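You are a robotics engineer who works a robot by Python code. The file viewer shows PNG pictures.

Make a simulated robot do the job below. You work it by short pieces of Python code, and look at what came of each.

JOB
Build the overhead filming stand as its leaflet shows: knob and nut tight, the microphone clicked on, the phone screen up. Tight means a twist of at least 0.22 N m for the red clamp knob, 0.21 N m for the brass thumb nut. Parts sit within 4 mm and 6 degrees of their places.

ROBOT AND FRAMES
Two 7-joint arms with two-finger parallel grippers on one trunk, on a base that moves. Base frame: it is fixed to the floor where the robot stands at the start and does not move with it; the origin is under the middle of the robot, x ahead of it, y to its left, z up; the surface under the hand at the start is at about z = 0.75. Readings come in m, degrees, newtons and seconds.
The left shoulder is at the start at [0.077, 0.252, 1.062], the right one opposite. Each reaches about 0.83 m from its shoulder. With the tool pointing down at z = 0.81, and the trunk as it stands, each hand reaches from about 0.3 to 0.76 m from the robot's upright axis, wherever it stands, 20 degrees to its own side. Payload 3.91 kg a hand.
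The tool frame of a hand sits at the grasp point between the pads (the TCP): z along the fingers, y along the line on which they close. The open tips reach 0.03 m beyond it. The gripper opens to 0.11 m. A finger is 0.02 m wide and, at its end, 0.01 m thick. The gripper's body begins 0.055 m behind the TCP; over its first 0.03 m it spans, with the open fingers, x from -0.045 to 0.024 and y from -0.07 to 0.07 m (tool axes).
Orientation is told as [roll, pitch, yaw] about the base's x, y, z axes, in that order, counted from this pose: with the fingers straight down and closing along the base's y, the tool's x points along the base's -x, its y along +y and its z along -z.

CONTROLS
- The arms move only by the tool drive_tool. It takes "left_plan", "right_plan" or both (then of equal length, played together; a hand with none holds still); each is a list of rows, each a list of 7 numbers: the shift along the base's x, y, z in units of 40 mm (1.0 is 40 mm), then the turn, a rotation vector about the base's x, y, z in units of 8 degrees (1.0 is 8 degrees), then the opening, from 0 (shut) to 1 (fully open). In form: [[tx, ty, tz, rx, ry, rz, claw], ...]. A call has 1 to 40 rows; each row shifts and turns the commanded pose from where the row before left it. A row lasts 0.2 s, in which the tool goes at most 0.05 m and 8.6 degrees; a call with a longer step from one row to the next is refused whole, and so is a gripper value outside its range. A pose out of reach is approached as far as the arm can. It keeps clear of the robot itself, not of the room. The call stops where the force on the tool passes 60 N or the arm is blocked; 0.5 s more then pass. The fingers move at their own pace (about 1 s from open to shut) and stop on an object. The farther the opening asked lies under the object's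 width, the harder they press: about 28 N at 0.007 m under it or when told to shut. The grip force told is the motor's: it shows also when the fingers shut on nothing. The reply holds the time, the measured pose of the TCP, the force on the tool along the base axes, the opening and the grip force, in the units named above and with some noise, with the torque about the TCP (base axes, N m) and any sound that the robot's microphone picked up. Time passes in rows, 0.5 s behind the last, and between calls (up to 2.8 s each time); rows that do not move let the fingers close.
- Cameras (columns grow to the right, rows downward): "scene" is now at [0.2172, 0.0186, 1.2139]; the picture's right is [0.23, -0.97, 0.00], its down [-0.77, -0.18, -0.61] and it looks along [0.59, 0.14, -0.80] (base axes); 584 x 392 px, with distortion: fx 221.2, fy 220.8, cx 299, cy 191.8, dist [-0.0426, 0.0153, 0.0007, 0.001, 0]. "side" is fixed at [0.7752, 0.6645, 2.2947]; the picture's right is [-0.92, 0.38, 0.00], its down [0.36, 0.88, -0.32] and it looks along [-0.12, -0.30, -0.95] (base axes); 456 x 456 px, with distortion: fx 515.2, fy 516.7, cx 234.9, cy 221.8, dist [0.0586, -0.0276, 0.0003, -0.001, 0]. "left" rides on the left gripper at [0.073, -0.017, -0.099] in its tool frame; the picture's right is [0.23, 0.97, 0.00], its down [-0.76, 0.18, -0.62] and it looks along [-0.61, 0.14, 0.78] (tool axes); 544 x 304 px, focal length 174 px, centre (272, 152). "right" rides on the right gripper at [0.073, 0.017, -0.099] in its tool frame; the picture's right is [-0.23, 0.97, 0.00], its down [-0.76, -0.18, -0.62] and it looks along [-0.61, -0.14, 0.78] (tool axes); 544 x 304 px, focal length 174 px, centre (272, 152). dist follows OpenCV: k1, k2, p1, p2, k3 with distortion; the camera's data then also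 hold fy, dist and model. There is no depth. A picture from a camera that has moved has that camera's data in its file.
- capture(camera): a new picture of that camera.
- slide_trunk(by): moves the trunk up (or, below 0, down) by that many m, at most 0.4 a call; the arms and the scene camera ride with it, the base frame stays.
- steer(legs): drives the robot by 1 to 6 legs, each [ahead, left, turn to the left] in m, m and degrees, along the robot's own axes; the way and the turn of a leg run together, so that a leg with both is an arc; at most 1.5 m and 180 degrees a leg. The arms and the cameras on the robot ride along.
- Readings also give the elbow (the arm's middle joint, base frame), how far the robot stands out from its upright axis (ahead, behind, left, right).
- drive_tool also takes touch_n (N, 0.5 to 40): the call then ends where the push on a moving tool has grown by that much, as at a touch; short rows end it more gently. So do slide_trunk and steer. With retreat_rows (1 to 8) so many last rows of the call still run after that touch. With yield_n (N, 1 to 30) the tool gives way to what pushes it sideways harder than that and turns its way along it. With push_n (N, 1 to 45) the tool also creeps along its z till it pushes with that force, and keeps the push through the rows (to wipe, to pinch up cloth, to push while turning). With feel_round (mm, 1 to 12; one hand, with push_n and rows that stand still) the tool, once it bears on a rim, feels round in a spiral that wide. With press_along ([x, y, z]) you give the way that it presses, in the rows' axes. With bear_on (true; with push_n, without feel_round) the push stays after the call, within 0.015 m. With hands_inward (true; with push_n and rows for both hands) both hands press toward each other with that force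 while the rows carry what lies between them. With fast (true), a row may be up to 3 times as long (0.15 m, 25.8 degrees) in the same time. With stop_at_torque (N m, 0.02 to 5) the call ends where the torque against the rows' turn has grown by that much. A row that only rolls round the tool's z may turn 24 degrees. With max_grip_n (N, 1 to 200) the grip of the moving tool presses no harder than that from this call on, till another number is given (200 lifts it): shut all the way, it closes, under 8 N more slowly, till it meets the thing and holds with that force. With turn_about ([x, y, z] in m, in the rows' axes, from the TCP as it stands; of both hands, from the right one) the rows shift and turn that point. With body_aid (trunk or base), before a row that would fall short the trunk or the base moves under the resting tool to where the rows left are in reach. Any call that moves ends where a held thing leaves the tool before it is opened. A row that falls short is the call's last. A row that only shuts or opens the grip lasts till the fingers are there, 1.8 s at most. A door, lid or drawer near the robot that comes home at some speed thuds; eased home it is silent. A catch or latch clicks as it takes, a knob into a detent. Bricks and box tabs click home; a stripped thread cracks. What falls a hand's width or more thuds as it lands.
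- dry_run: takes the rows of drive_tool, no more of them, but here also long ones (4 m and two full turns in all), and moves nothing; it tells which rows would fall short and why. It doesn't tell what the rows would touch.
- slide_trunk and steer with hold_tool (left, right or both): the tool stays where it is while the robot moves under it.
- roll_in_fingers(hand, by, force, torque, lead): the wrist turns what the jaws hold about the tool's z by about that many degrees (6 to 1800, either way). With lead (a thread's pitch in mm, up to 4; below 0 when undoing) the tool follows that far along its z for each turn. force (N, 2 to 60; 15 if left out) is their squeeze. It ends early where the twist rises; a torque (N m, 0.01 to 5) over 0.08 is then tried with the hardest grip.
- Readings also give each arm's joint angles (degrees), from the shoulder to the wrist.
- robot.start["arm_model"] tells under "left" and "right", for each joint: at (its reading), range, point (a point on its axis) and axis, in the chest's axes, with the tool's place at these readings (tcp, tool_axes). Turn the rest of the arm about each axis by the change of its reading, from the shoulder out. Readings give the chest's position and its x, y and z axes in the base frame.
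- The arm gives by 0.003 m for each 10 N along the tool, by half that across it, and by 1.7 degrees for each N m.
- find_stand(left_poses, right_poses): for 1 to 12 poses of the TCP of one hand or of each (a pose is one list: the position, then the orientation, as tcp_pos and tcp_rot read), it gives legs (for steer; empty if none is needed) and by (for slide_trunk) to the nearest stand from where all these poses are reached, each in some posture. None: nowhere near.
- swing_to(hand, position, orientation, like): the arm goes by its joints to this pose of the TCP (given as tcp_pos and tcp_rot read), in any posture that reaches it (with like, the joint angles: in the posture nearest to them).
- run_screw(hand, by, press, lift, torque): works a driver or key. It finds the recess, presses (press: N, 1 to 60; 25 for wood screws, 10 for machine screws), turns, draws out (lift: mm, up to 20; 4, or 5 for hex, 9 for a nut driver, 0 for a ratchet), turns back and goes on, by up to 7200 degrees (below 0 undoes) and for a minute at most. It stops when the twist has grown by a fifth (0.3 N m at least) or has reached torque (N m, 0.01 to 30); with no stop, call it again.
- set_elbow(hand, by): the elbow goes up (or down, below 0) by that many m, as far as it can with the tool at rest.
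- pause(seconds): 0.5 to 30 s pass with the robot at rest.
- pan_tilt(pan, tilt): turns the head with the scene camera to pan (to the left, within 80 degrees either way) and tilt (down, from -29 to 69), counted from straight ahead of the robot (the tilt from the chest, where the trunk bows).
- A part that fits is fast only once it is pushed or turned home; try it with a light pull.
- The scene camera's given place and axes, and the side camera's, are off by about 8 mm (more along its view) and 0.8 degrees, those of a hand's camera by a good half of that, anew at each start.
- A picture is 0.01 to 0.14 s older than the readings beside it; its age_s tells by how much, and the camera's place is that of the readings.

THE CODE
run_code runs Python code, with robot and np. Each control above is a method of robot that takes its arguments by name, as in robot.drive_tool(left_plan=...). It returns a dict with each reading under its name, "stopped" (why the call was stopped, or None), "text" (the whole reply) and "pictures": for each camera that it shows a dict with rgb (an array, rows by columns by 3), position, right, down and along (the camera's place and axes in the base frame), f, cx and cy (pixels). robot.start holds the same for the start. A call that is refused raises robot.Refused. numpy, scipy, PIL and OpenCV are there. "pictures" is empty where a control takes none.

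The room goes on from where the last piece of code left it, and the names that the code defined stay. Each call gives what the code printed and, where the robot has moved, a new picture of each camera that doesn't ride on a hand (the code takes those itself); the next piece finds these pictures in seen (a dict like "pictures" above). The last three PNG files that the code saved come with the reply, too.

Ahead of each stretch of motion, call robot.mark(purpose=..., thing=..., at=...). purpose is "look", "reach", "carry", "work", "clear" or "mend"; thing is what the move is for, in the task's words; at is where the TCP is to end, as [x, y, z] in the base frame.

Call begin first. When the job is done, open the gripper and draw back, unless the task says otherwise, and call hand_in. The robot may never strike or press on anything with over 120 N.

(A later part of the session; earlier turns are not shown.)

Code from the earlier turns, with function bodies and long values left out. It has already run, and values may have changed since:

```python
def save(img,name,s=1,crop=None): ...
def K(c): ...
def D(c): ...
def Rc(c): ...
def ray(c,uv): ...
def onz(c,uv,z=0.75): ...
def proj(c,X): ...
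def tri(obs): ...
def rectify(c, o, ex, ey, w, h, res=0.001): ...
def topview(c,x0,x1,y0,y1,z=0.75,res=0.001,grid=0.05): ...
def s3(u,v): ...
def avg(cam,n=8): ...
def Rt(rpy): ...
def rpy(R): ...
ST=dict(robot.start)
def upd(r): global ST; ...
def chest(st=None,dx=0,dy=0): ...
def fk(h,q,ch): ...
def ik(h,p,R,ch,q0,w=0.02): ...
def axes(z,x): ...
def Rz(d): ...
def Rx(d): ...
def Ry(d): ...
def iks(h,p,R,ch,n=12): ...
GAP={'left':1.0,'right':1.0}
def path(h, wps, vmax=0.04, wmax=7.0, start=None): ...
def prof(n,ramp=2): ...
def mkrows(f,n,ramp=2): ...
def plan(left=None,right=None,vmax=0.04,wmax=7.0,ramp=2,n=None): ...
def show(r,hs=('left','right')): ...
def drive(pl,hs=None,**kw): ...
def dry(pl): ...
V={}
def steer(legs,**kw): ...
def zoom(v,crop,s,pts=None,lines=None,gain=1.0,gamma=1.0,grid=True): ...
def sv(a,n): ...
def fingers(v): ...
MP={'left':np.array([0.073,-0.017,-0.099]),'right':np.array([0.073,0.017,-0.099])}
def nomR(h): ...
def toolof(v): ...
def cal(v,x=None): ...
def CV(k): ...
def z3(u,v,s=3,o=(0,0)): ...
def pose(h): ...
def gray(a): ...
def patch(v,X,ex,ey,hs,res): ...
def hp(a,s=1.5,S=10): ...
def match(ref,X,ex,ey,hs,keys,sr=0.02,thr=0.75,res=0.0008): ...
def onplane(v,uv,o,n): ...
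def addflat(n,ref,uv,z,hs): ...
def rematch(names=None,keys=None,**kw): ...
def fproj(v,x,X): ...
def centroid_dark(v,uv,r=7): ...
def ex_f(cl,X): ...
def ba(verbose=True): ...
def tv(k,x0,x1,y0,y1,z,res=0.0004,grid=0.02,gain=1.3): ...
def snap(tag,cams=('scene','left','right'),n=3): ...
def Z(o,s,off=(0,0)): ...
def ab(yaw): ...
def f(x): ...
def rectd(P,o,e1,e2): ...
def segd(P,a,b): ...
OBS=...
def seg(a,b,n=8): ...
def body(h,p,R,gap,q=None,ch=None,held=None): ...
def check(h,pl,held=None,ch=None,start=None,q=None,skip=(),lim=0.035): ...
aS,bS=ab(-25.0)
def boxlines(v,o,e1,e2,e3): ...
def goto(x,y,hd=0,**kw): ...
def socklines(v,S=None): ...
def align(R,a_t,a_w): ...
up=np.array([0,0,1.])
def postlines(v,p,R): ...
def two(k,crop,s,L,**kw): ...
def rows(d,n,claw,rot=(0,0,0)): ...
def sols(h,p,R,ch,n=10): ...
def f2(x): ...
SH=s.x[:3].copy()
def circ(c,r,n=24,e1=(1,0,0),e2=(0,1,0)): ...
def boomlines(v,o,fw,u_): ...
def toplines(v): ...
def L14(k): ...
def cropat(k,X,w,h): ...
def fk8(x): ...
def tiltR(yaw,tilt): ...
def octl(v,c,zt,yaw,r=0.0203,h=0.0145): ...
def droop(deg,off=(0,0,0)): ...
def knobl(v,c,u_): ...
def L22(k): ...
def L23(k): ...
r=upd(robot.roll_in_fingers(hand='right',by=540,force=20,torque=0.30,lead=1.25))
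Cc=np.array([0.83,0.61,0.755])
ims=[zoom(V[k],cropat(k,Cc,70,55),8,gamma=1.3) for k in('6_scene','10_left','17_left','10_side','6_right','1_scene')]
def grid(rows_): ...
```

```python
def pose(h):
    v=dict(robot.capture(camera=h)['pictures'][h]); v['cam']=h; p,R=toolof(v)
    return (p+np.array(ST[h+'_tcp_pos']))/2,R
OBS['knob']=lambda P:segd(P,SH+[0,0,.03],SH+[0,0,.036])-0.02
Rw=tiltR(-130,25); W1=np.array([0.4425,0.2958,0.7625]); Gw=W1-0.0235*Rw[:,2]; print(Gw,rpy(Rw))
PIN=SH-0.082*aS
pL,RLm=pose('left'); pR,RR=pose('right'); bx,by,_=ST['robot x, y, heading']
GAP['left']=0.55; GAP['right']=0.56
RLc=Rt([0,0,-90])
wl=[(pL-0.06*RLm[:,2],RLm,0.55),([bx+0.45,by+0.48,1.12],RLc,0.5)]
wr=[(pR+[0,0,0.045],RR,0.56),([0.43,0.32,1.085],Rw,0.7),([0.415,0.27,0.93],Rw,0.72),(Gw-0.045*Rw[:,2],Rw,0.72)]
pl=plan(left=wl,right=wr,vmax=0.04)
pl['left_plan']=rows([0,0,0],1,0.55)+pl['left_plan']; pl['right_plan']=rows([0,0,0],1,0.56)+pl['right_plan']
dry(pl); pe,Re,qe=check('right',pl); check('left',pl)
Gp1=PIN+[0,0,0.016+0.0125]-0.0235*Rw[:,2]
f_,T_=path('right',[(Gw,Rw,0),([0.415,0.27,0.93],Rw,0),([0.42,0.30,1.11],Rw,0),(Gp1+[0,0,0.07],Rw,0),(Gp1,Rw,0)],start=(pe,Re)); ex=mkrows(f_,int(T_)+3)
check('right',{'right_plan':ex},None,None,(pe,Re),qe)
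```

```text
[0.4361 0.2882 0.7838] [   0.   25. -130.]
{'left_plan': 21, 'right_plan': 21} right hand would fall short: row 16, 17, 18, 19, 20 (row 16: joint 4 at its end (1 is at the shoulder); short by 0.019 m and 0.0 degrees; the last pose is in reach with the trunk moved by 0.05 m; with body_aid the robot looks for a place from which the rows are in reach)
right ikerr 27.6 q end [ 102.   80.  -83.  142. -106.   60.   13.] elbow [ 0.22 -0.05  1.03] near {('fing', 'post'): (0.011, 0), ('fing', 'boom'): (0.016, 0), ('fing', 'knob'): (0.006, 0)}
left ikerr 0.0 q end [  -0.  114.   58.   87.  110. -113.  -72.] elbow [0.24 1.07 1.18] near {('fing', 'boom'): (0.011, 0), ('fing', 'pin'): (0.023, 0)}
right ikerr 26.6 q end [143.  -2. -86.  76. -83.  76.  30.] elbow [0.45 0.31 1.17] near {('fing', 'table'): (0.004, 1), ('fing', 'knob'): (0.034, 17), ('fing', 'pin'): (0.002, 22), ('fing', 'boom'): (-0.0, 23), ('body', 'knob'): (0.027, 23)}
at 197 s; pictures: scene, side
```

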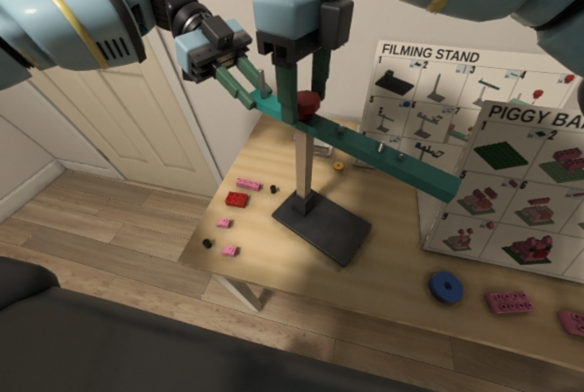

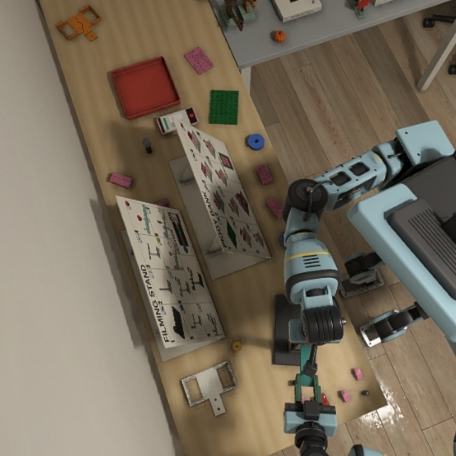

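```python
Rw=tiltR(-85,25); Gw=W1-0.0235*Rw[:,2]
wr=[(pR+[0,0,0.045],RR,0.56),([0.475,0.30,1.09],Rw,0.7),([0.455,0.25,0.93],Rw,0.72),(Gw-0.045*Rw[:,2],Rw,0.72)]
pl=plan(left=wl,right=wr,vmax=0.04)
pl['left_plan']=rows([0,0,0],1,0.55)+pl['left_plan']; pl['right_plan']=rows([0,0,0],1,0.56)+pl['right_plan']
txt=robot.dry_run(**pl)['text']; print(txt); pe,Re,qe=check('right',pl)
if txt.startswith('every'):
    robot.mark(purpose='reach',thing='first blue counterweight',at=Gw.tolist())
    r=drive(pl)
    snap('29',('left','right','scene','side'))
    sv(tv('29_right',0.395,0.49,0.245,0.35,0.768,0.0002),'a.png')
    def L23(k):
        v=CV(k); return boomlines(v,*droop(0))+[proj(v,circ(PIN+[0,0,h],.0045)) for h in(.016,.064)]
    sv(zoom(V['29_scene'],(235,50,475,220),6,lines=L23('29_scene'),gamma=.7),'b.png')
```

```text
every row is in reach
right ikerr 0.0 q end [ 84.  74. -59. 129. -84.  73. -45.] elbow [ 0.24 -0.04  0.99] near {('fing', 'post'): (0.011, 0), ('fing', 'boom'): (0.016, 0), ('fing', 'knob'): (0.006, 0)}
t 202.5 stopped: None base [0.0615, 0.5299, -0.0] trunk [-0.318, 0.196]
  left [0.5123, 1.0102, 1.1211] [-0.2, 0.1, -90.3] F [-0.3, 0.2, 0.1] T [-0.02, -0.01, -0.01] gap 0.0544 0.2 q [10.4, 118.1, 41.9, 86.6, 116.0, -107.0, -74.5] el [0.2259, 1.0652, 1.2105]
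  right [0.4454, 0.2649, 0.8255] [0.4, 24.8, -84.8] F [0.6, 0.6, -0.2] T [0.04, 0.02, 0.01] gap 0.0789 0.0 q [97.9, 75.9, -74.4, 129.2, -82.5, 69.0, -45.9] el [0.2441, -0.0416, 1.0185]
  + left joints allow a turn about the tool's z of : [100.0, -260.0]
  + right joints allow a turn about the tool's z of : [210.0, -120.0]
at 202 s; pictures: scene, side, a.png, b.png
```

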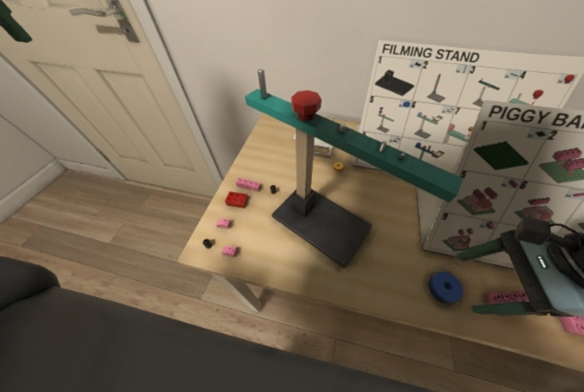

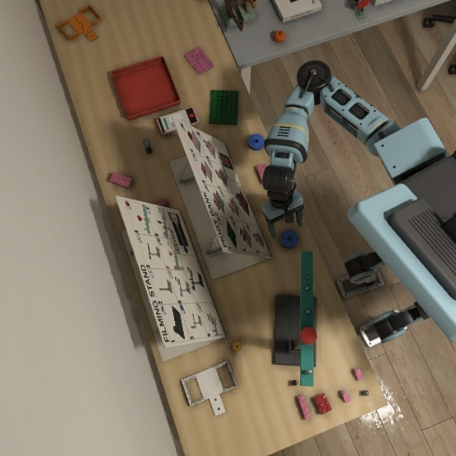

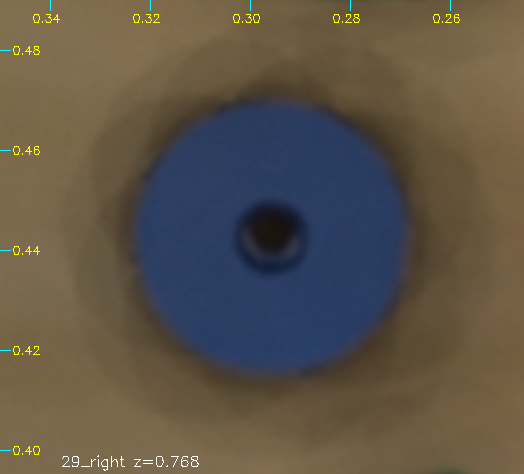

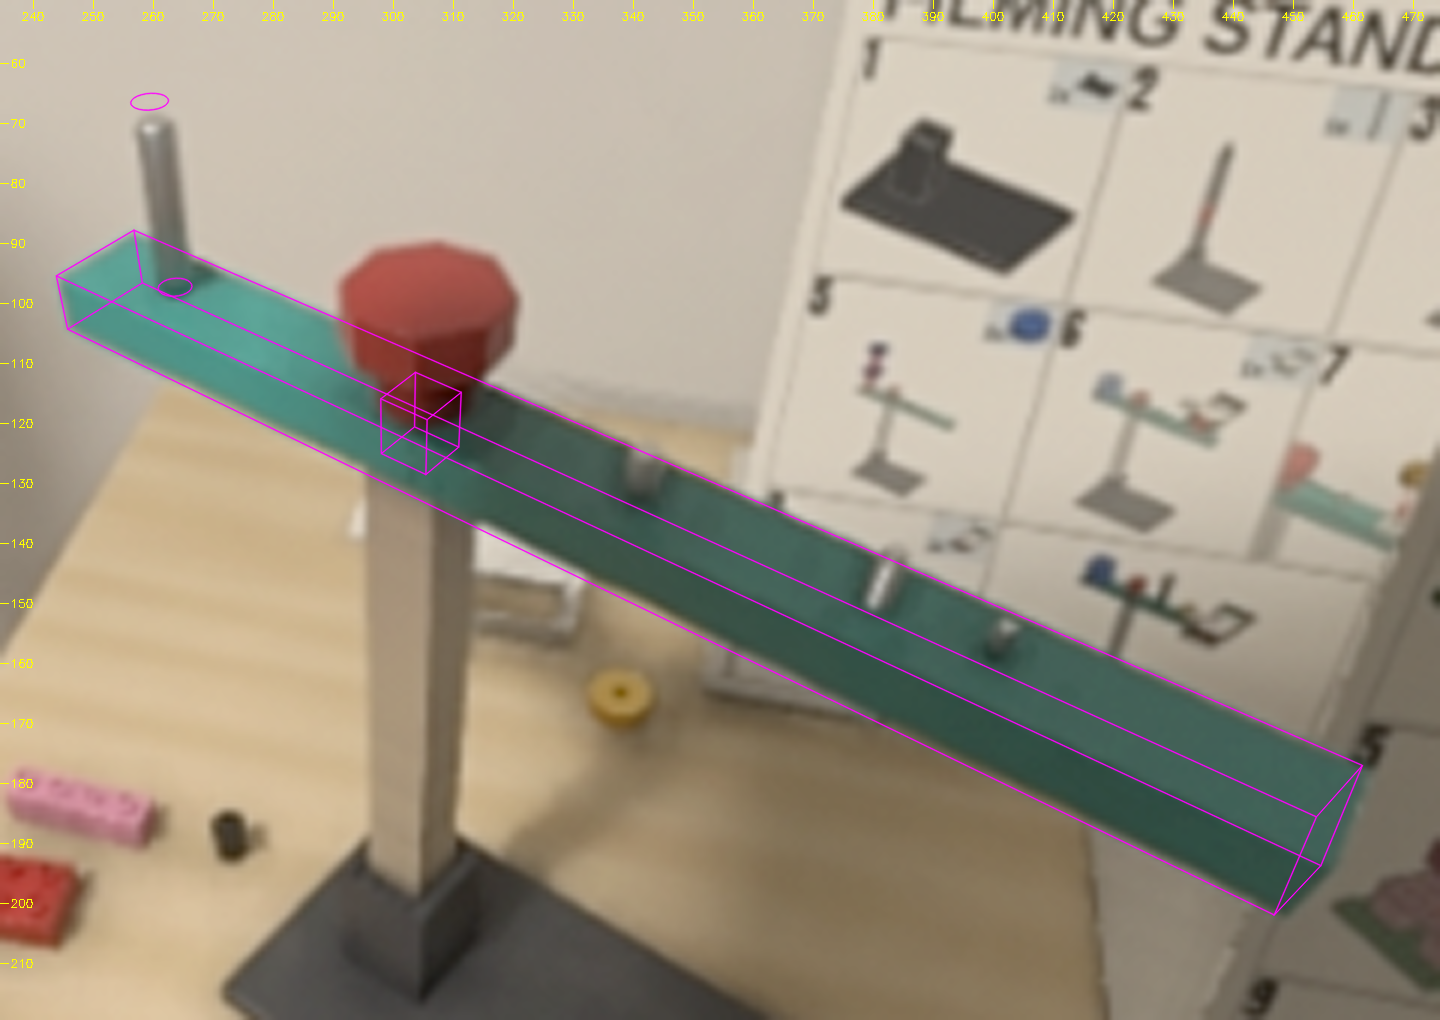

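```python
W1=np.array([0.4428,0.2957,0.7625]); Gw=W1-0.0235*Rw[:,2]
pl=plan(right=[(Gw,Rw,0.72)],vmax=0.02,ramp=1); pl['right_plan']+=rows([0,0,0],1,0.0)
r=drive(pl)
snap('30',('right',)); p,R=V['30_right']['tcp']; print(p,rpy(R))
sv(tv('30_right',0.395,0.49,0.245,0.35,0.768,0.0002),'a.png')
```

```text
t 204.7 stopped: None base [0.0615, 0.5299, -0.0] trunk [-0.325, 0.189]
  right [0.4436, 0.2852, 0.7847] [-0.3, 24.8, -85.0] F [-0.1, 0.4, 0.9] T [-0.06, -0.04, 0.03] gap 0.0531 28.7 q [93.0, 71.6, -77.8, 128.0, -89.7, 64.5, -43.4] el [0.2615, -0.0338, 1.0017]
  + right joints allow a turn about the tool's z of : [210.0, -120.0]
[0.4439 0.2862 0.7847] [ -0.2406  24.931  -85.0813]
at 205 s; pictures: scene, side, a.png
```

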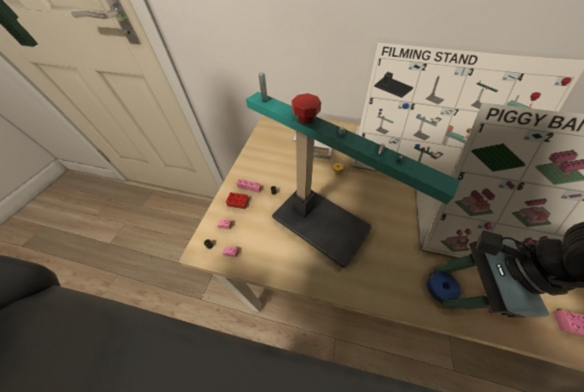

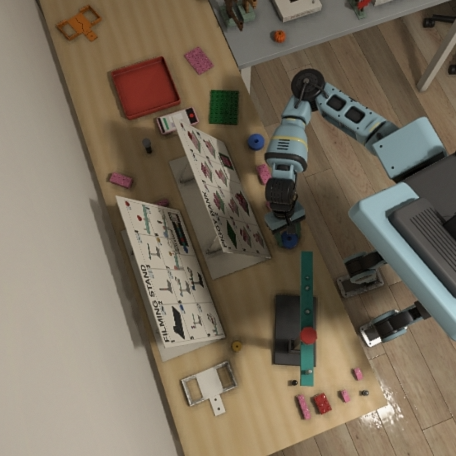

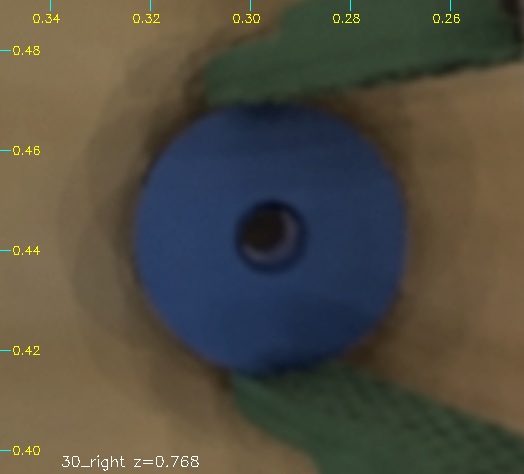

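```python
p30,R30=pose('right')
wb_t=R30.T@(np.array([0.443,0.2958,0.750])-p30); wup_t=R30.T@up; print(wb_t,wup_t)
heldw=(circ(wb_t+0.009*wup_t,0.02,8,[0,1,0],np.cross([0,1,0],wup_t)),0.01)
PIN=SH-0.0812*aS; print(PIN)
Rp=Rz(-42)@R30
Gp=PIN*[1,1,0]+[0,0,1.067]-Rp@wb_t
pl=plan(right=[([0.452,0.255,0.90],R30,0),([0.47,0.29,1.09],R30,0),([0.53,0.52,1.125],Rz(-30)@R30,0),(Gp,Rp,0)],vmax=0.04); dry(pl); check('right',pl,heldw)
robot.mark(purpose='carry',thing='first blue counterweight',at=(Gp-[0,0,0.051]).tolist())
r=drive(pl)
snap('31',('right','scene','left'))
p,R=pose('right'); print(p+R@wb_t,R@wup_t)
def wl_(v,c,u_):
    e1=np.cross(u_,[1,0,0]);e1/=np.linalg.norm(e1);e2=np.cross(u_,e1)
    return [proj(v,circ(c+u_*h,r,24,e1,e2)) for h,r in((0,.0275),(.018,.0275),(.018,.007),(0,.0055))]
def Lw(k): v=CV(k); return wl_(v,p+R@wb_t,R@wup_t)+[proj(v,circ(PIN*[1,1,0]+[0,0,h],.0045)) for h in(1.0157,1.057)]
sv(grid([[two(k,cropat(k,PIN+[0,0,.055],100,90),8,Lw(k),gamma=.7)] for k in('31_scene','31_right')]),'a.png')
```

```text
[-0.0054  0.0002  0.0357] [ 0.4215 -0.0038 -0.9068]
[0.5918 0.6744 0.9997]
{'right_plan': 20} every row is in reach
right ikerr 0.0 q end [143.  -3. -79.  70. -83.  83.  24.] elbow [0.45 0.32 1.18] near {('fing', 'table'): (0.017, 0), ('body', 'piggy'): (0.03, 0), ('held', 'table'): (0.012, 0), ('held', 'knob'): (0.025, 17), ('fing', 'knob'): (0.034, 16), ('fing', 'pin'): (0.006, 19), ('held', 'pin'): (-0.001, 18)}
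t 209.2 stopped: None base [0.0615, 0.5299, -0.0] trunk [-0.325, 0.189]
  right [0.5835, 0.6677, 1.1001] [0.1, 24.9, -127.2] F [-0.3, 1.5, -2.4] T [-0.02, 0.0, -0.01] gap 0.0531 28.0 q [142.8, -3.3, -78.5, 70.4, -84.1, 83.3, 24.4] el [0.4475, 0.3224, 1.1792]
  + right joints allow a turn about the tool's z of : [150.0, -190.0]
[0.5904 0.676  1.0661] [-0.0041  0.0038  1.    ]
at 209 s; pictures: scene, side, a.png
```

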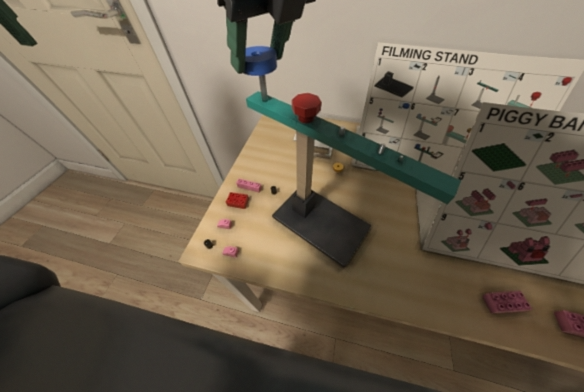

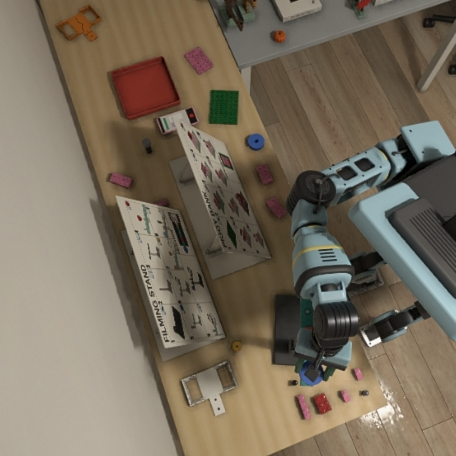

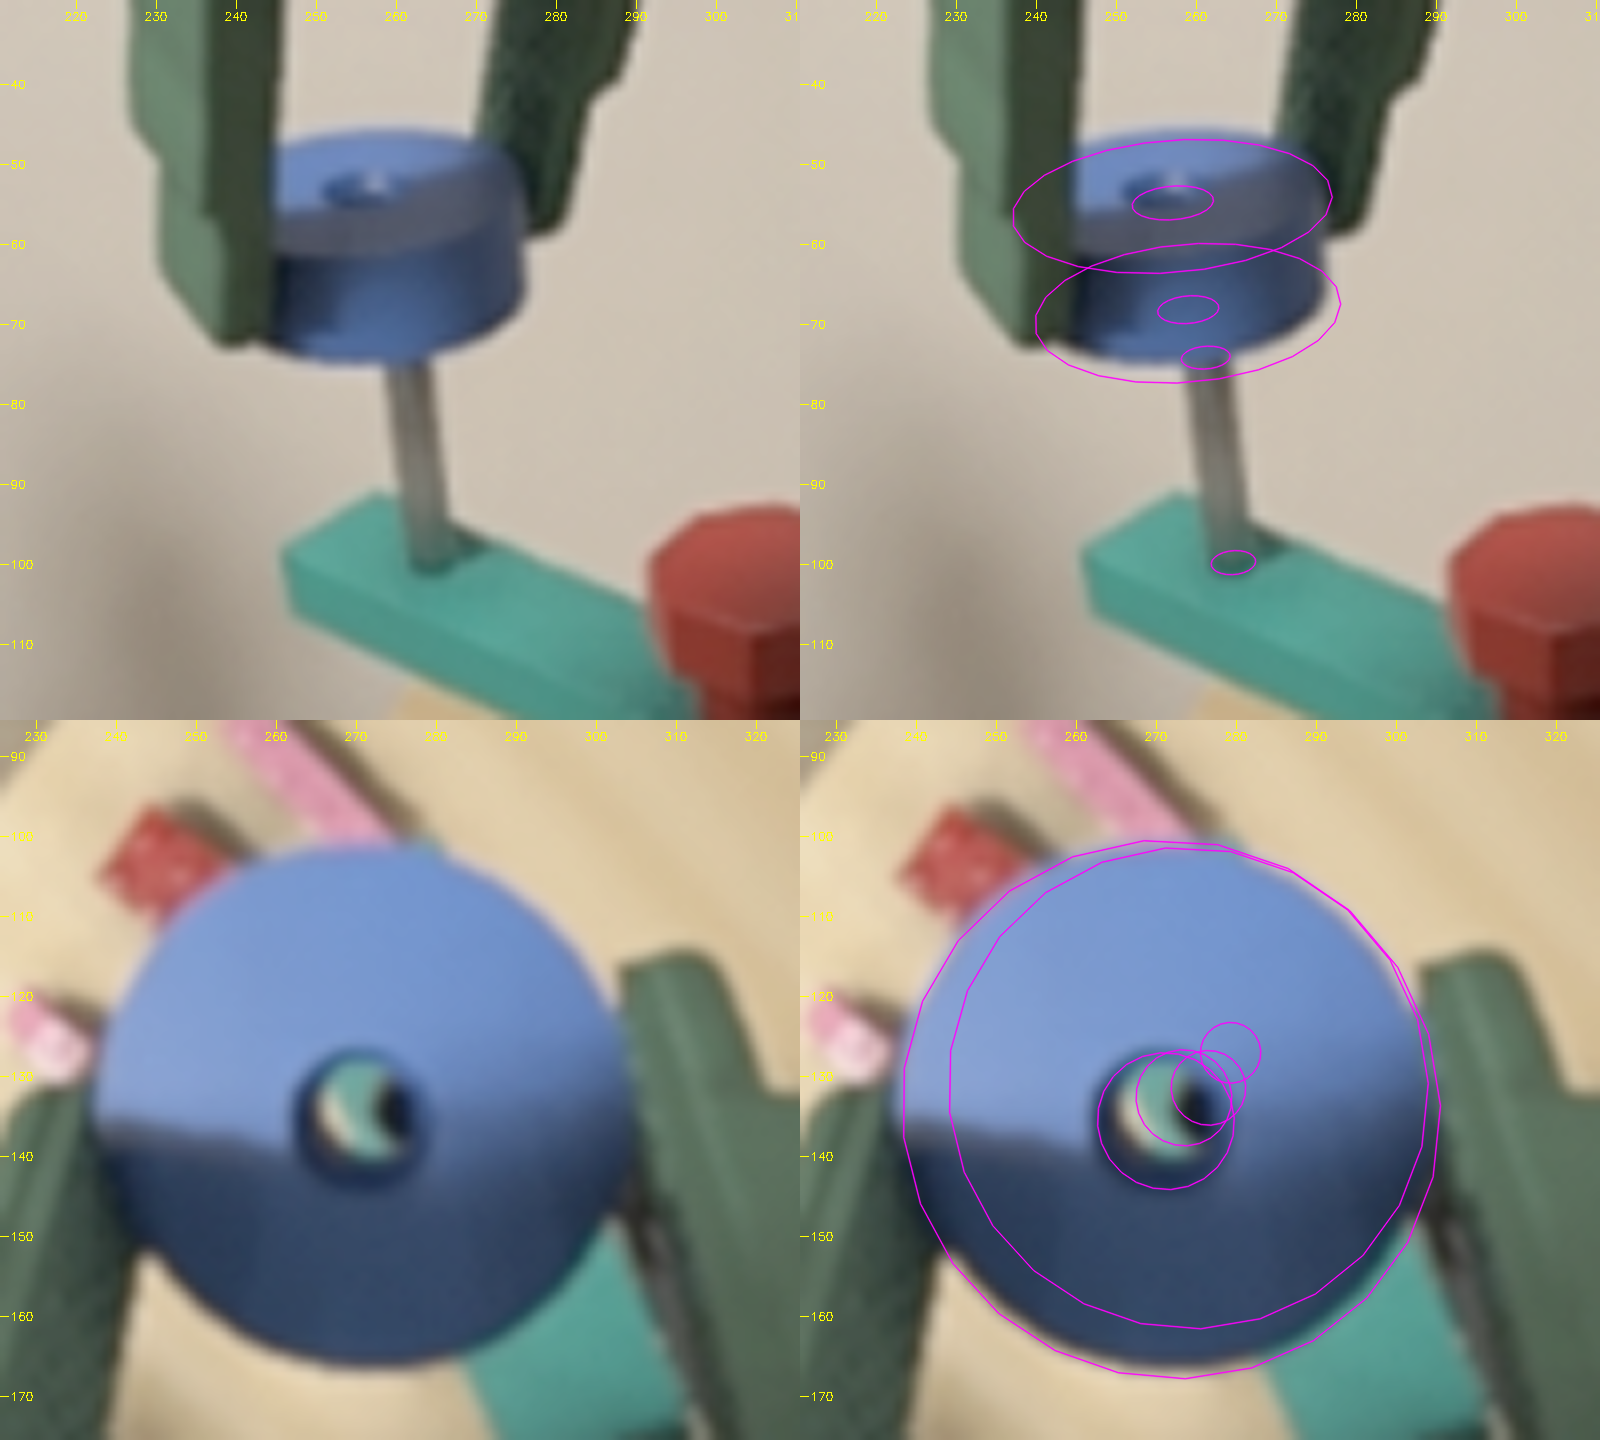

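```python
v=CV('31_right'); pv,Rv_=v['tcp']; wc=pv+Rv_@wb_t
pin=onz(v,(277,134.3),1.057+wc[2]-1.0675); top=onz(v,(270.7,135.5),wc[2]+0.018); d=(pin-top)*[1,1,0]; print(pin,top,d)
pl={'right_plan':rows(d+[0,0,-0.004],1,0)+rows([0,0,-0.052],12,0)}
r=drive(pl,touch_n=4)
p,R=pose('right'); print(p+R@wb_t,R@wup_t)
```

```text
[0.5899 0.6723 1.0563] [0.5903 0.6765 1.0848] [-0.0004 -0.0042 -0.    ]
t 212.4 stopped: stopped in row 13 (right hand): the force on the tool changed by as much as was asked; the commanded pose now lies on the row's line, as far along as the tool got base [0.0615, 0.5299, -0.0] trunk [-0.323, 0.191]
  right [0.5845, 0.6643, 1.05] [0.0, 25.1, -127.1] F [0.8, 0.0, -1.6] T [0.02, 0.03, 0.0] gap 0.0531 28.3 q [138.1, -0.6, -81.4, 77.4, -87.7, 79.1, 27.7] el [0.4579, 0.3073, 1.1566]
  + right joints allow a turn about the tool's z of : [140.0, -200.0]
  + stopped in row 13 (right hand) : the force on the tool changed by as much as was asked; the commanded pose now lies on the row's line, as far along as the tool got
[0.5914 0.6725 1.0152] [-0.0056  0.0003  1.    ]
at 212 s; pictures: scene, side
```

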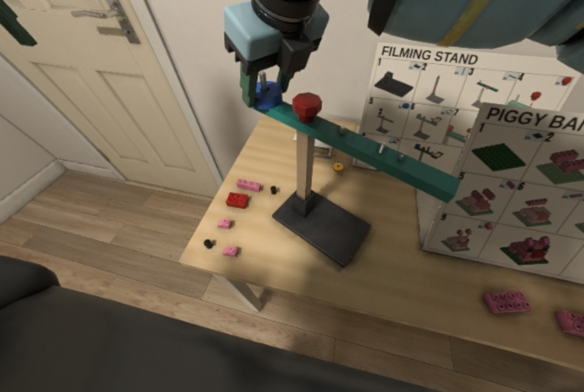

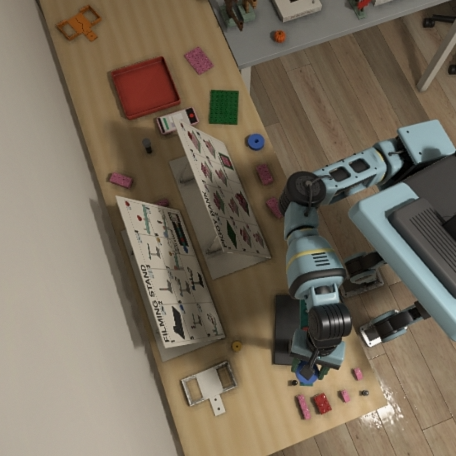

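```python
PINm=(p+R@wb_t)*[1,1,0]
OBS['w']=lambda P:segd(P,PIN+[0,0,.03],PIN+[0,0,.04])-0.028
W2=np.array([0.4075,-0.0503,0.7625]); Gw=W2-0.0235*Rw[:,2]
GAP['right']=0.7
wr=[(p+[-0.003,-0.005,0.05],R,0.7),([0.475,0.30,1.09],Rw,0.72),([0.425,-0.03,0.95],Rw,0.72),(Gw-0.045*Rw[:,2],Rw,0.72)]
pl=plan(right=wr,vmax=0.043); pl['right_plan']=rows([0,0,0],1,0.7)+pl['right_plan']
txt=robot.dry_run(**pl)['text']; print(txt); pe,Re,qe=check('right',pl)
if txt.startswith('every'):
    robot.mark(purpose='reach',thing='second blue counterweight',at=Gw.tolist())
    r=drive(pl)
    snap('32',('right','scene'))
    sv(tv('32_right',0.36,0.455,-0.10,0.005,0.768,0.0002),'a.png')
```

```text
every row is in reach
right ikerr 0.0 q end [ 102.   97.  -84.   83.  -62.   85. -112.] elbow [ 0.13 -0.06  1.07] near {('fing', 'boom'): (0.022, 0), ('fing', 'pin'): (0.03, 2), ('fing', 'w'): (0.007, 0), ('body', 'knob'): (0.028, 0), ('fing', 'knob'): (0.03, 6)}
t 218.7 stopped: None base [0.0615, 0.5299, -0.0] trunk [-0.323, 0.191]
  right [0.4106, -0.0799, 0.8254] [-0.4, 25.1, -85.2] F [0.2, 0.7, -0.2] T [-0.02, 0.02, 0.0] gap 0.0781 0.0 q [96.8, 96.6, -78.7, 83.1, -61.8, 85.5, -112.4] el [0.1326, -0.058, 1.0696]
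  + right joints allow a turn about the tool's z of : [280.0, -60.0]
at 219 s; pictures: scene, side, a.png
```

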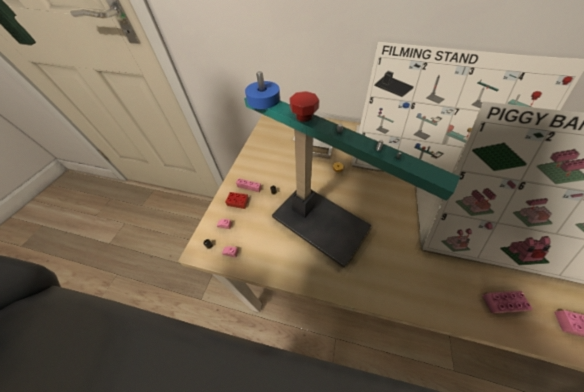

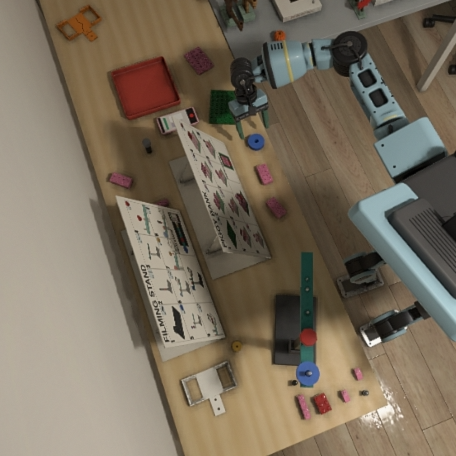

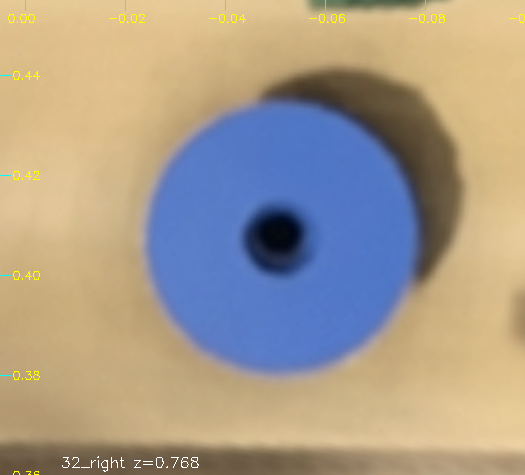

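```python
W2=np.array([0.4075,-0.051,0.7625]); Gw=W2-0.0235*Rw[:,2]
pl=plan(right=[(Gw,Rw,0.72)],vmax=0.02,ramp=1); pl['right_plan']+=rows([0,0,0],1,0.0)
r=drive(pl)
snap('33',('right',)); p33,R33=pose('right')
sv(np.hstack([zoom(V[k],(220,90,320,180),6,gamma=.7) for k in('30_right','33_right')]),'b.png')
if 0.05<r['right_finger_gap']<0.056:
    wb_t=R33.T@(np.array([0.4075,-0.051,0.750])-p33); wup_t=R33.T@up; print(wb_t,wup_t)
    Rp=Rz(-42)@R33
    Gp=PINm-0.0035*aS+[0,0,1.068]-Rp@wb_t
    pl=plan(right=[([0.415,-0.05,0.90],R33,0),([0.47,0.29,1.10],R33,0),([0.53,0.52,1.13],Rz(-30)@R33,0),(Gp,Rp,0)],vmax=0.04); dry(pl); check('right',pl,heldw)
    robot.mark(purpose='carry',thing='second blue counterweight',at=(Gp-[0,0,0.034]).tolist())
    r=drive(pl)
    snap('34',('right','scene'))
    p,R=pose('right'); print(p+R@wb_t,R@wup_t); PIN=PINm-0.0035*aS+[0,0,SH[2]]
    sv(grid([[two(k,cropat(k,PIN+[0,0,.055],100,80),8,Lw(k),gamma=.7)] for k in('34_scene','34_right')]),'a.png')
```

```text
t 220.9 stopped: None base [0.0615, 0.5299, -0.0] trunk [-0.323, 0.191]
  right [0.4066, -0.064, 0.7835] [0.2, 25.0, -85.0] F [0.1, -0.4, 0.4] T [0.07, -0.02, 0.02] gap 0.0529 27.8 q [93.0, 96.1, -82.5, 85.8, -60.4, 76.9, -113.4] el [0.1358, -0.0594, 1.0648]
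  + right joints allow a turn about the tool's z of : [280.0, -60.0]
[-0.0028  0.0014  0.0357] [ 0.4219  0.0025 -0.9066]
{'right_plan': 25} every row is in reach
right ikerr 0.0 q end [142.  -3. -77.  71. -86.  85.  25.] elbow [0.45 0.32 1.18] near {('fing', 'table'): (0.018, 0), ('held', 'table'): (0.012, 0), ('held', 'knob'): (0.026, 22), ('fing', 'pin'): (0.005, 24), ('fing', 'w'): (0.006, 24), ('held', 'pin'): (-0.001, 23), ('held', 'w'): (0.003, 24)}
t 226.4 stopped: None base [0.0615, 0.5299, -0.0] trunk [-0.323, 0.191]
  right [0.5842, 0.667, 1.1046] [0.2, 24.6, -126.8] F [-0.5, 0.7, -3.1] T [-0.04, 0.03, -0.01] gap 0.0529 27.5 q [142.8, -3.5, -77.9, 69.8, -84.2, 84.1, 23.8] el [0.4451, 0.3243, 1.1824]
  + right joints allow a turn about the tool's z of : [150.0, -190.0]
[0.5934 0.6767 1.0709] [0.002  0.0045 1.    ]
at 226 s; pictures: scene, side, b.png, a.png
```

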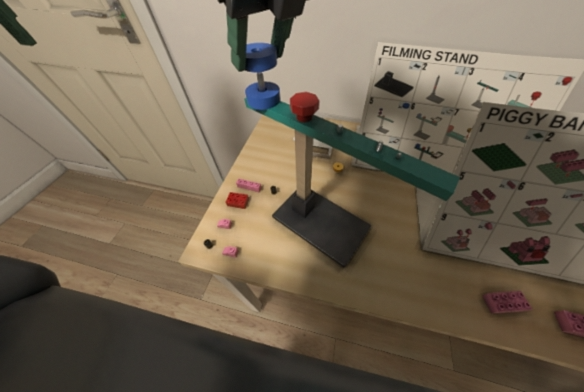

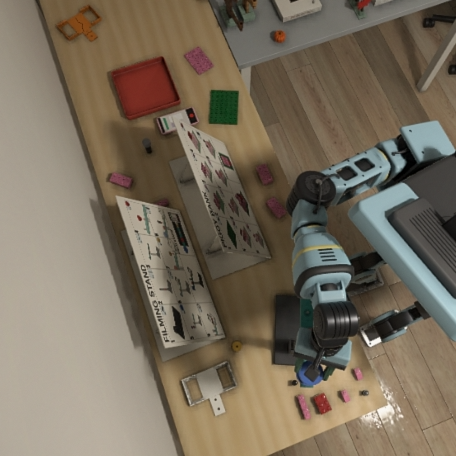

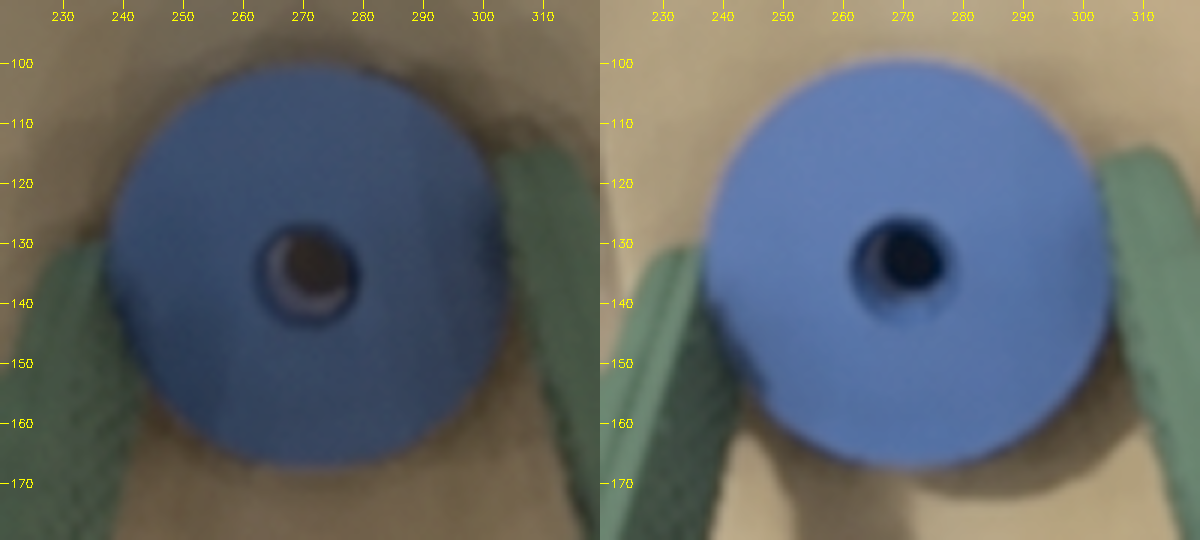

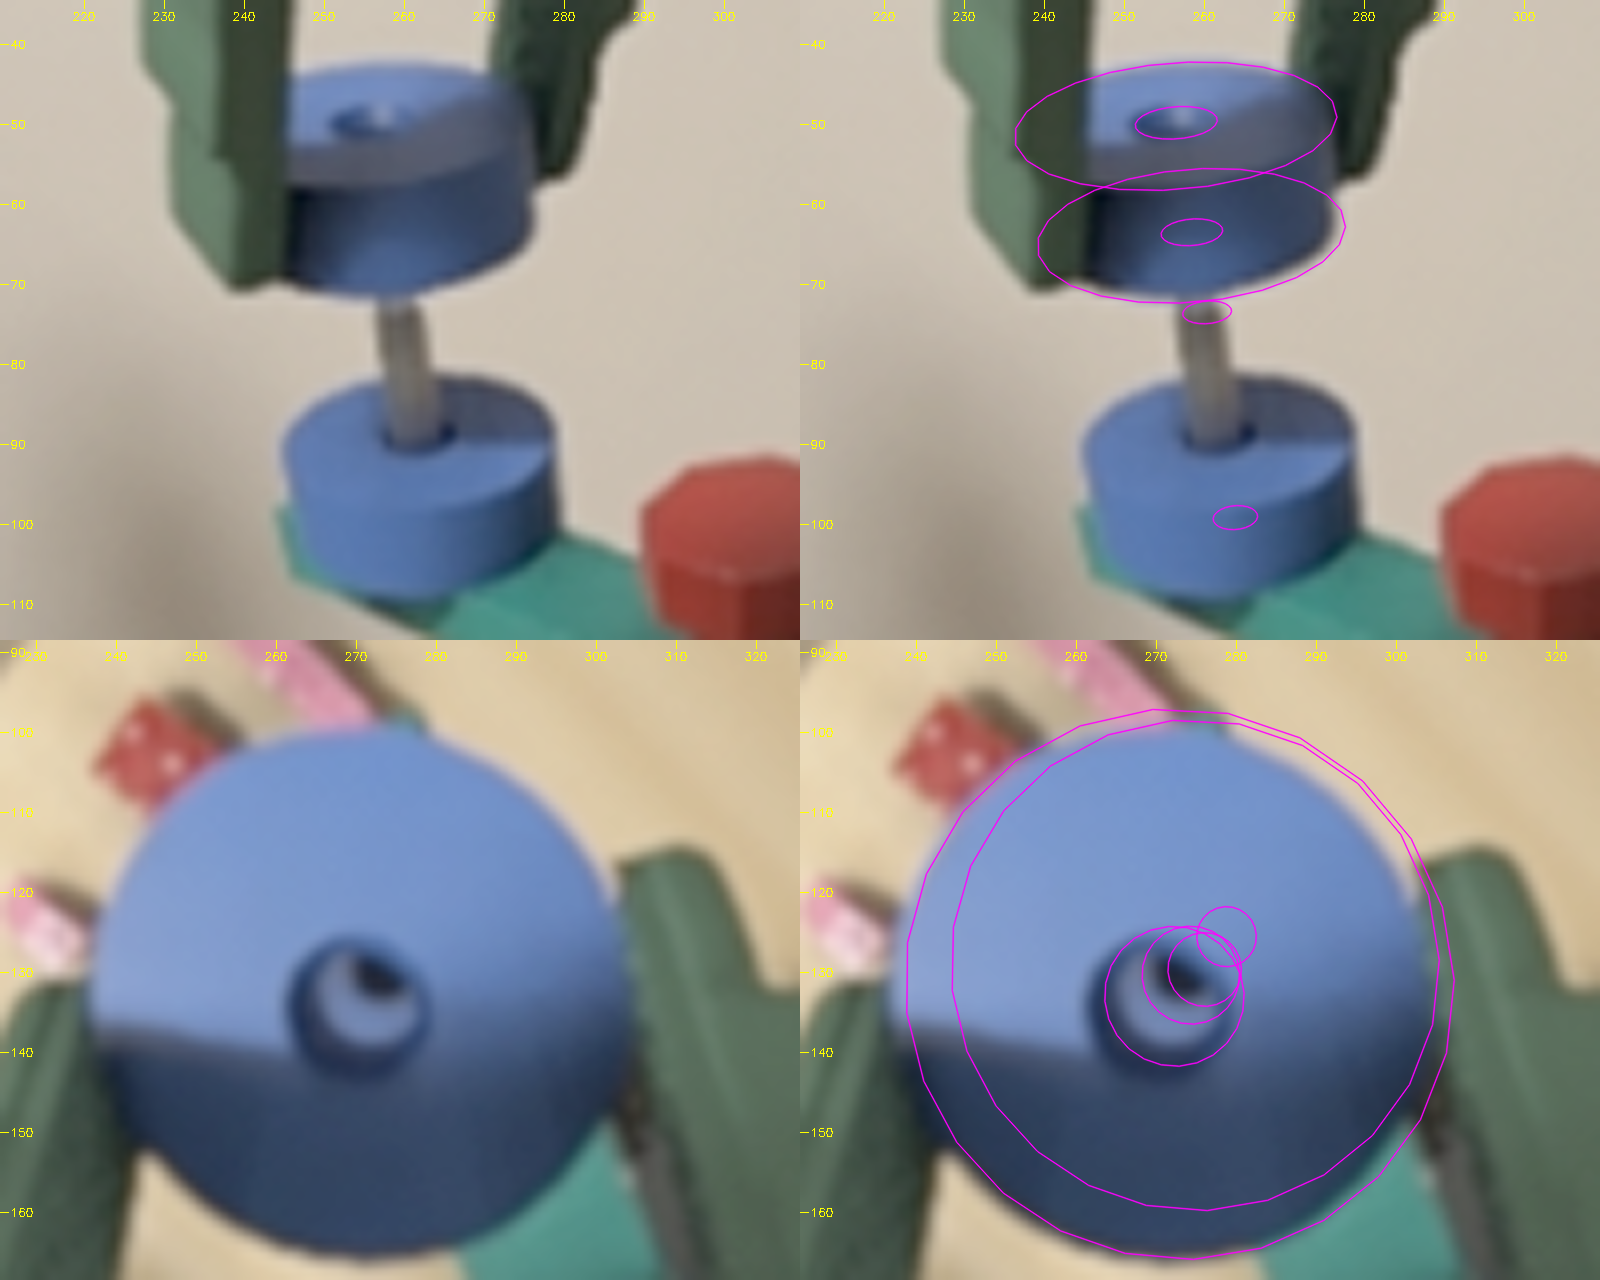

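```python
v=CV('34_right'); pv,Rv_=v['tcp']; wc=pv+Rv_@wb_t
pin=onz(v,(273.8,129.6),wc[2]-0.013); top=onz(v,(270.2,134.5),wc[2]+0.018); d=(pin-top)*[1,1,0]; print(pin,top,d)
pl={'right_plan':rows(d+[0,0,-0.006],1,0)+rows([0,0,-0.036],9,0)}
r=drive(pl,touch_n=4)
p,R=pose('right'); print(p+R@wb_t,R@wup_t)
```

```text
[0.5917 0.6775 1.0579] [0.5915 0.6773 1.0889] [ 0.0002  0.0001 -0.    ]
t 229.1 stopped: stopped in row 10 (right hand): the force on the tool changed by as much as was asked; the commanded pose now lies on the row's line, as far along as the tool got base [0.0615, 0.5299, -0.0] trunk [-0.323, 0.192]
  right [0.5841, 0.6681, 1.0656] [0.2, 24.7, -126.7] F [-0.1, 0.3, -2.3] T [-0.02, -0.03, 0.01] gap 0.0529 28.3 q [139.4, -2.1, -80.2, 74.5, -86.8, 80.9, 26.2] el [0.4552, 0.3181, 1.1615]
  + right joints allow a turn about the tool's z of : [140.0, -190.0]
  + stopped in row 10 (right hand) : the force on the tool changed by as much as was asked; the commanded pose now lies on the row's line, as far along as the tool got
[0.593  0.6767 1.0325] [0.     0.0036 1.    ]
at 229 s; pictures: scene, side
```

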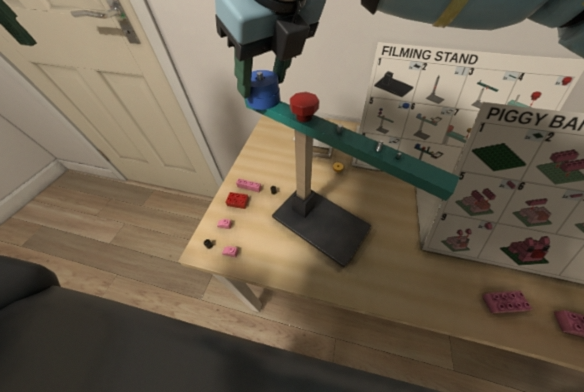

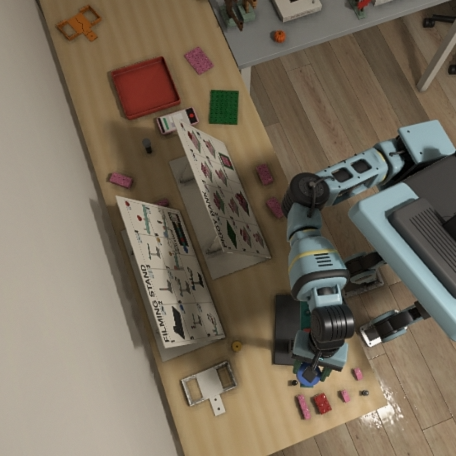

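```python
OBS['w']=lambda P:segd(P,PIN+[0,0,.035],PIN+[0,0,.04])-0.03
del OBS['pin']
def body(h,p,R,gap,q=None,ch=None,held=None):
    g=gap/2; bw=max(0.056,g+0.018)
    parts={'fing':(p+np.vstack([seg([0,s*(g+.005),.025],[0,s*(g+.012),-.05],5) for s in(1,-1)])@R.T,0.008),
     'body':(p+np.array([[x,y,z] for x in(-.045,-.01,.024) for y in np.linspace(-bw,bw,5) for z in(-.055,-.11)])@R.T,0.0),
     'cam':(p+np.array([MP[h]+[0.006,0,-.008]])@R.T,0.025),'wrist':(p+seg([0,0,-.13],[0,0,-.19],3)@R.T,0.055)}
    if q is not None:
        J=fk(h,q,ch)[2]; parts['fore']=(seg(J[3],J[3]+.75*(J[5]-J[3])),0.07); parts['upper']=(seg(J[1],J[3]),0.065)
    if held is not None: parts['held']=(p+held[0]@R.T,held[1])
    return parts
NUT=np.array([0.7115,0.535,0.785]); Gc=np.array([0.821,0.661,0.7795])
bx,by,_=ST['robot x, y, heading']
for Cb in([0.16,0.62],[0.16,0.70],[0.12,0.70],[0.19,0.70]):
    sh=np.array([Cb[0]-bx,Cb[1]-by,0]); ch=chest(dx=sh[0],dy=sh[1]); print('C',Cb)
    p0,R0_=pose('right'); st=(p0+sh+[0,-0.1,0.05],R0_); Rn=Rt([0,0,-125])
    f_,T_=path('right',[(NUT+[0,0,0.3],Rn,.45),(NUT,Rn,.45)],start=st); check('right',{'right_plan':mkrows(f_,int(T_)+3)},None,ch,st,skip=('table',),lim=0.05)
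    p0,R0_=pose('left'); st=(p0+sh,R0_)
    f_,T_=path('left',[(Gc+[0,0.05,0.15],RLc,.45),(Gc,RLc,.45)],start=st); check('left',{'left_plan':mkrows(f_,int(T_)+3)},None,ch,st,skip=('table',),lim=0.05)
```

```text
C [0.16, 0.62]
right ikerr 0.0 q end [116.  21. -96.  86. -95.  82.  10.] elbow [0.56 0.27 1.02] near {('fore', 'piggy'): (-0.017, 13), ('fing', 'film'): (0.013, 13), ('body', 'film'): (0.025, 13), ('upper', 'piggy'): (0.03, 13), ('upper', 'boom'): (0.042, 13), ('wrist', 'film'): (0.049, 13)}
left ikerr 147.4 q end [-64. 145.  86.  92.  83. -68. -32.] elbow [0.52 1.04 1.03] near {}
C [0.16, 0.7]
right ikerr 0.0 q end [115.  33. -94.  91. -96.  82.   4.] elbow [0.53 0.29 1.02] near {('upper', 'boom'): (0.012, 14), ('fore', 'piggy'): (0.001, 14), ('fing', 'film'): (0.013, 14), ('body', 'film'): (0.025, 14), ('fore', 'boom'): (0.038, 14), ('wrist', 'film'): (0.049, 14)}
left ikerr 203.1 q end [-64. 145.  86.  97.  82. -64. -27.] elbow [0.52 1.12 1.03] near {}
C [0.12, 0.7]
right ikerr 0.0 q end [115.  28. -93.  80. -95.  82.  -3.] elbow [0.5  0.31 1.02] near {('fing', 'w'): (0.046, 1), ('upper', 'boom'): (0.01, 14), ('fore', 'boom'): (0.008, 14), ('fing', 'film'): (0.013, 14), ('body', 'film'): (0.025, 14), ('fore', 'piggy'): (0.024, 14), ('wrist', 'film'): (0.049, 14)}
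left ikerr 222.9 q end [-64. 145.  86.  94.  82. -62. -30.] elbow [0.48 1.12 1.03] near {}
C [0.19, 0.7]
right ikerr 0.0 q end [115.  36. -94.  99. -98.  82.   9.] elbow [0.55 0.27 1.02] near {('upper', 'boom'): (0.008, 14), ('fore', 'piggy'): (-0.015, 14), ('fing', 'film'): (0.013, 14), ('body', 'film'): (0.025, 14), ('upper', 'piggy'): (0.033, 14), ('wrist', 'film'): (0.049, 14)}
left ikerr 189.5 q end [-64. 145.  85. 100.  82. -65. -24.] elbow [0.55 1.12 1.03] near {}
at 229 s; pictures: none, as the robot has not moved
```

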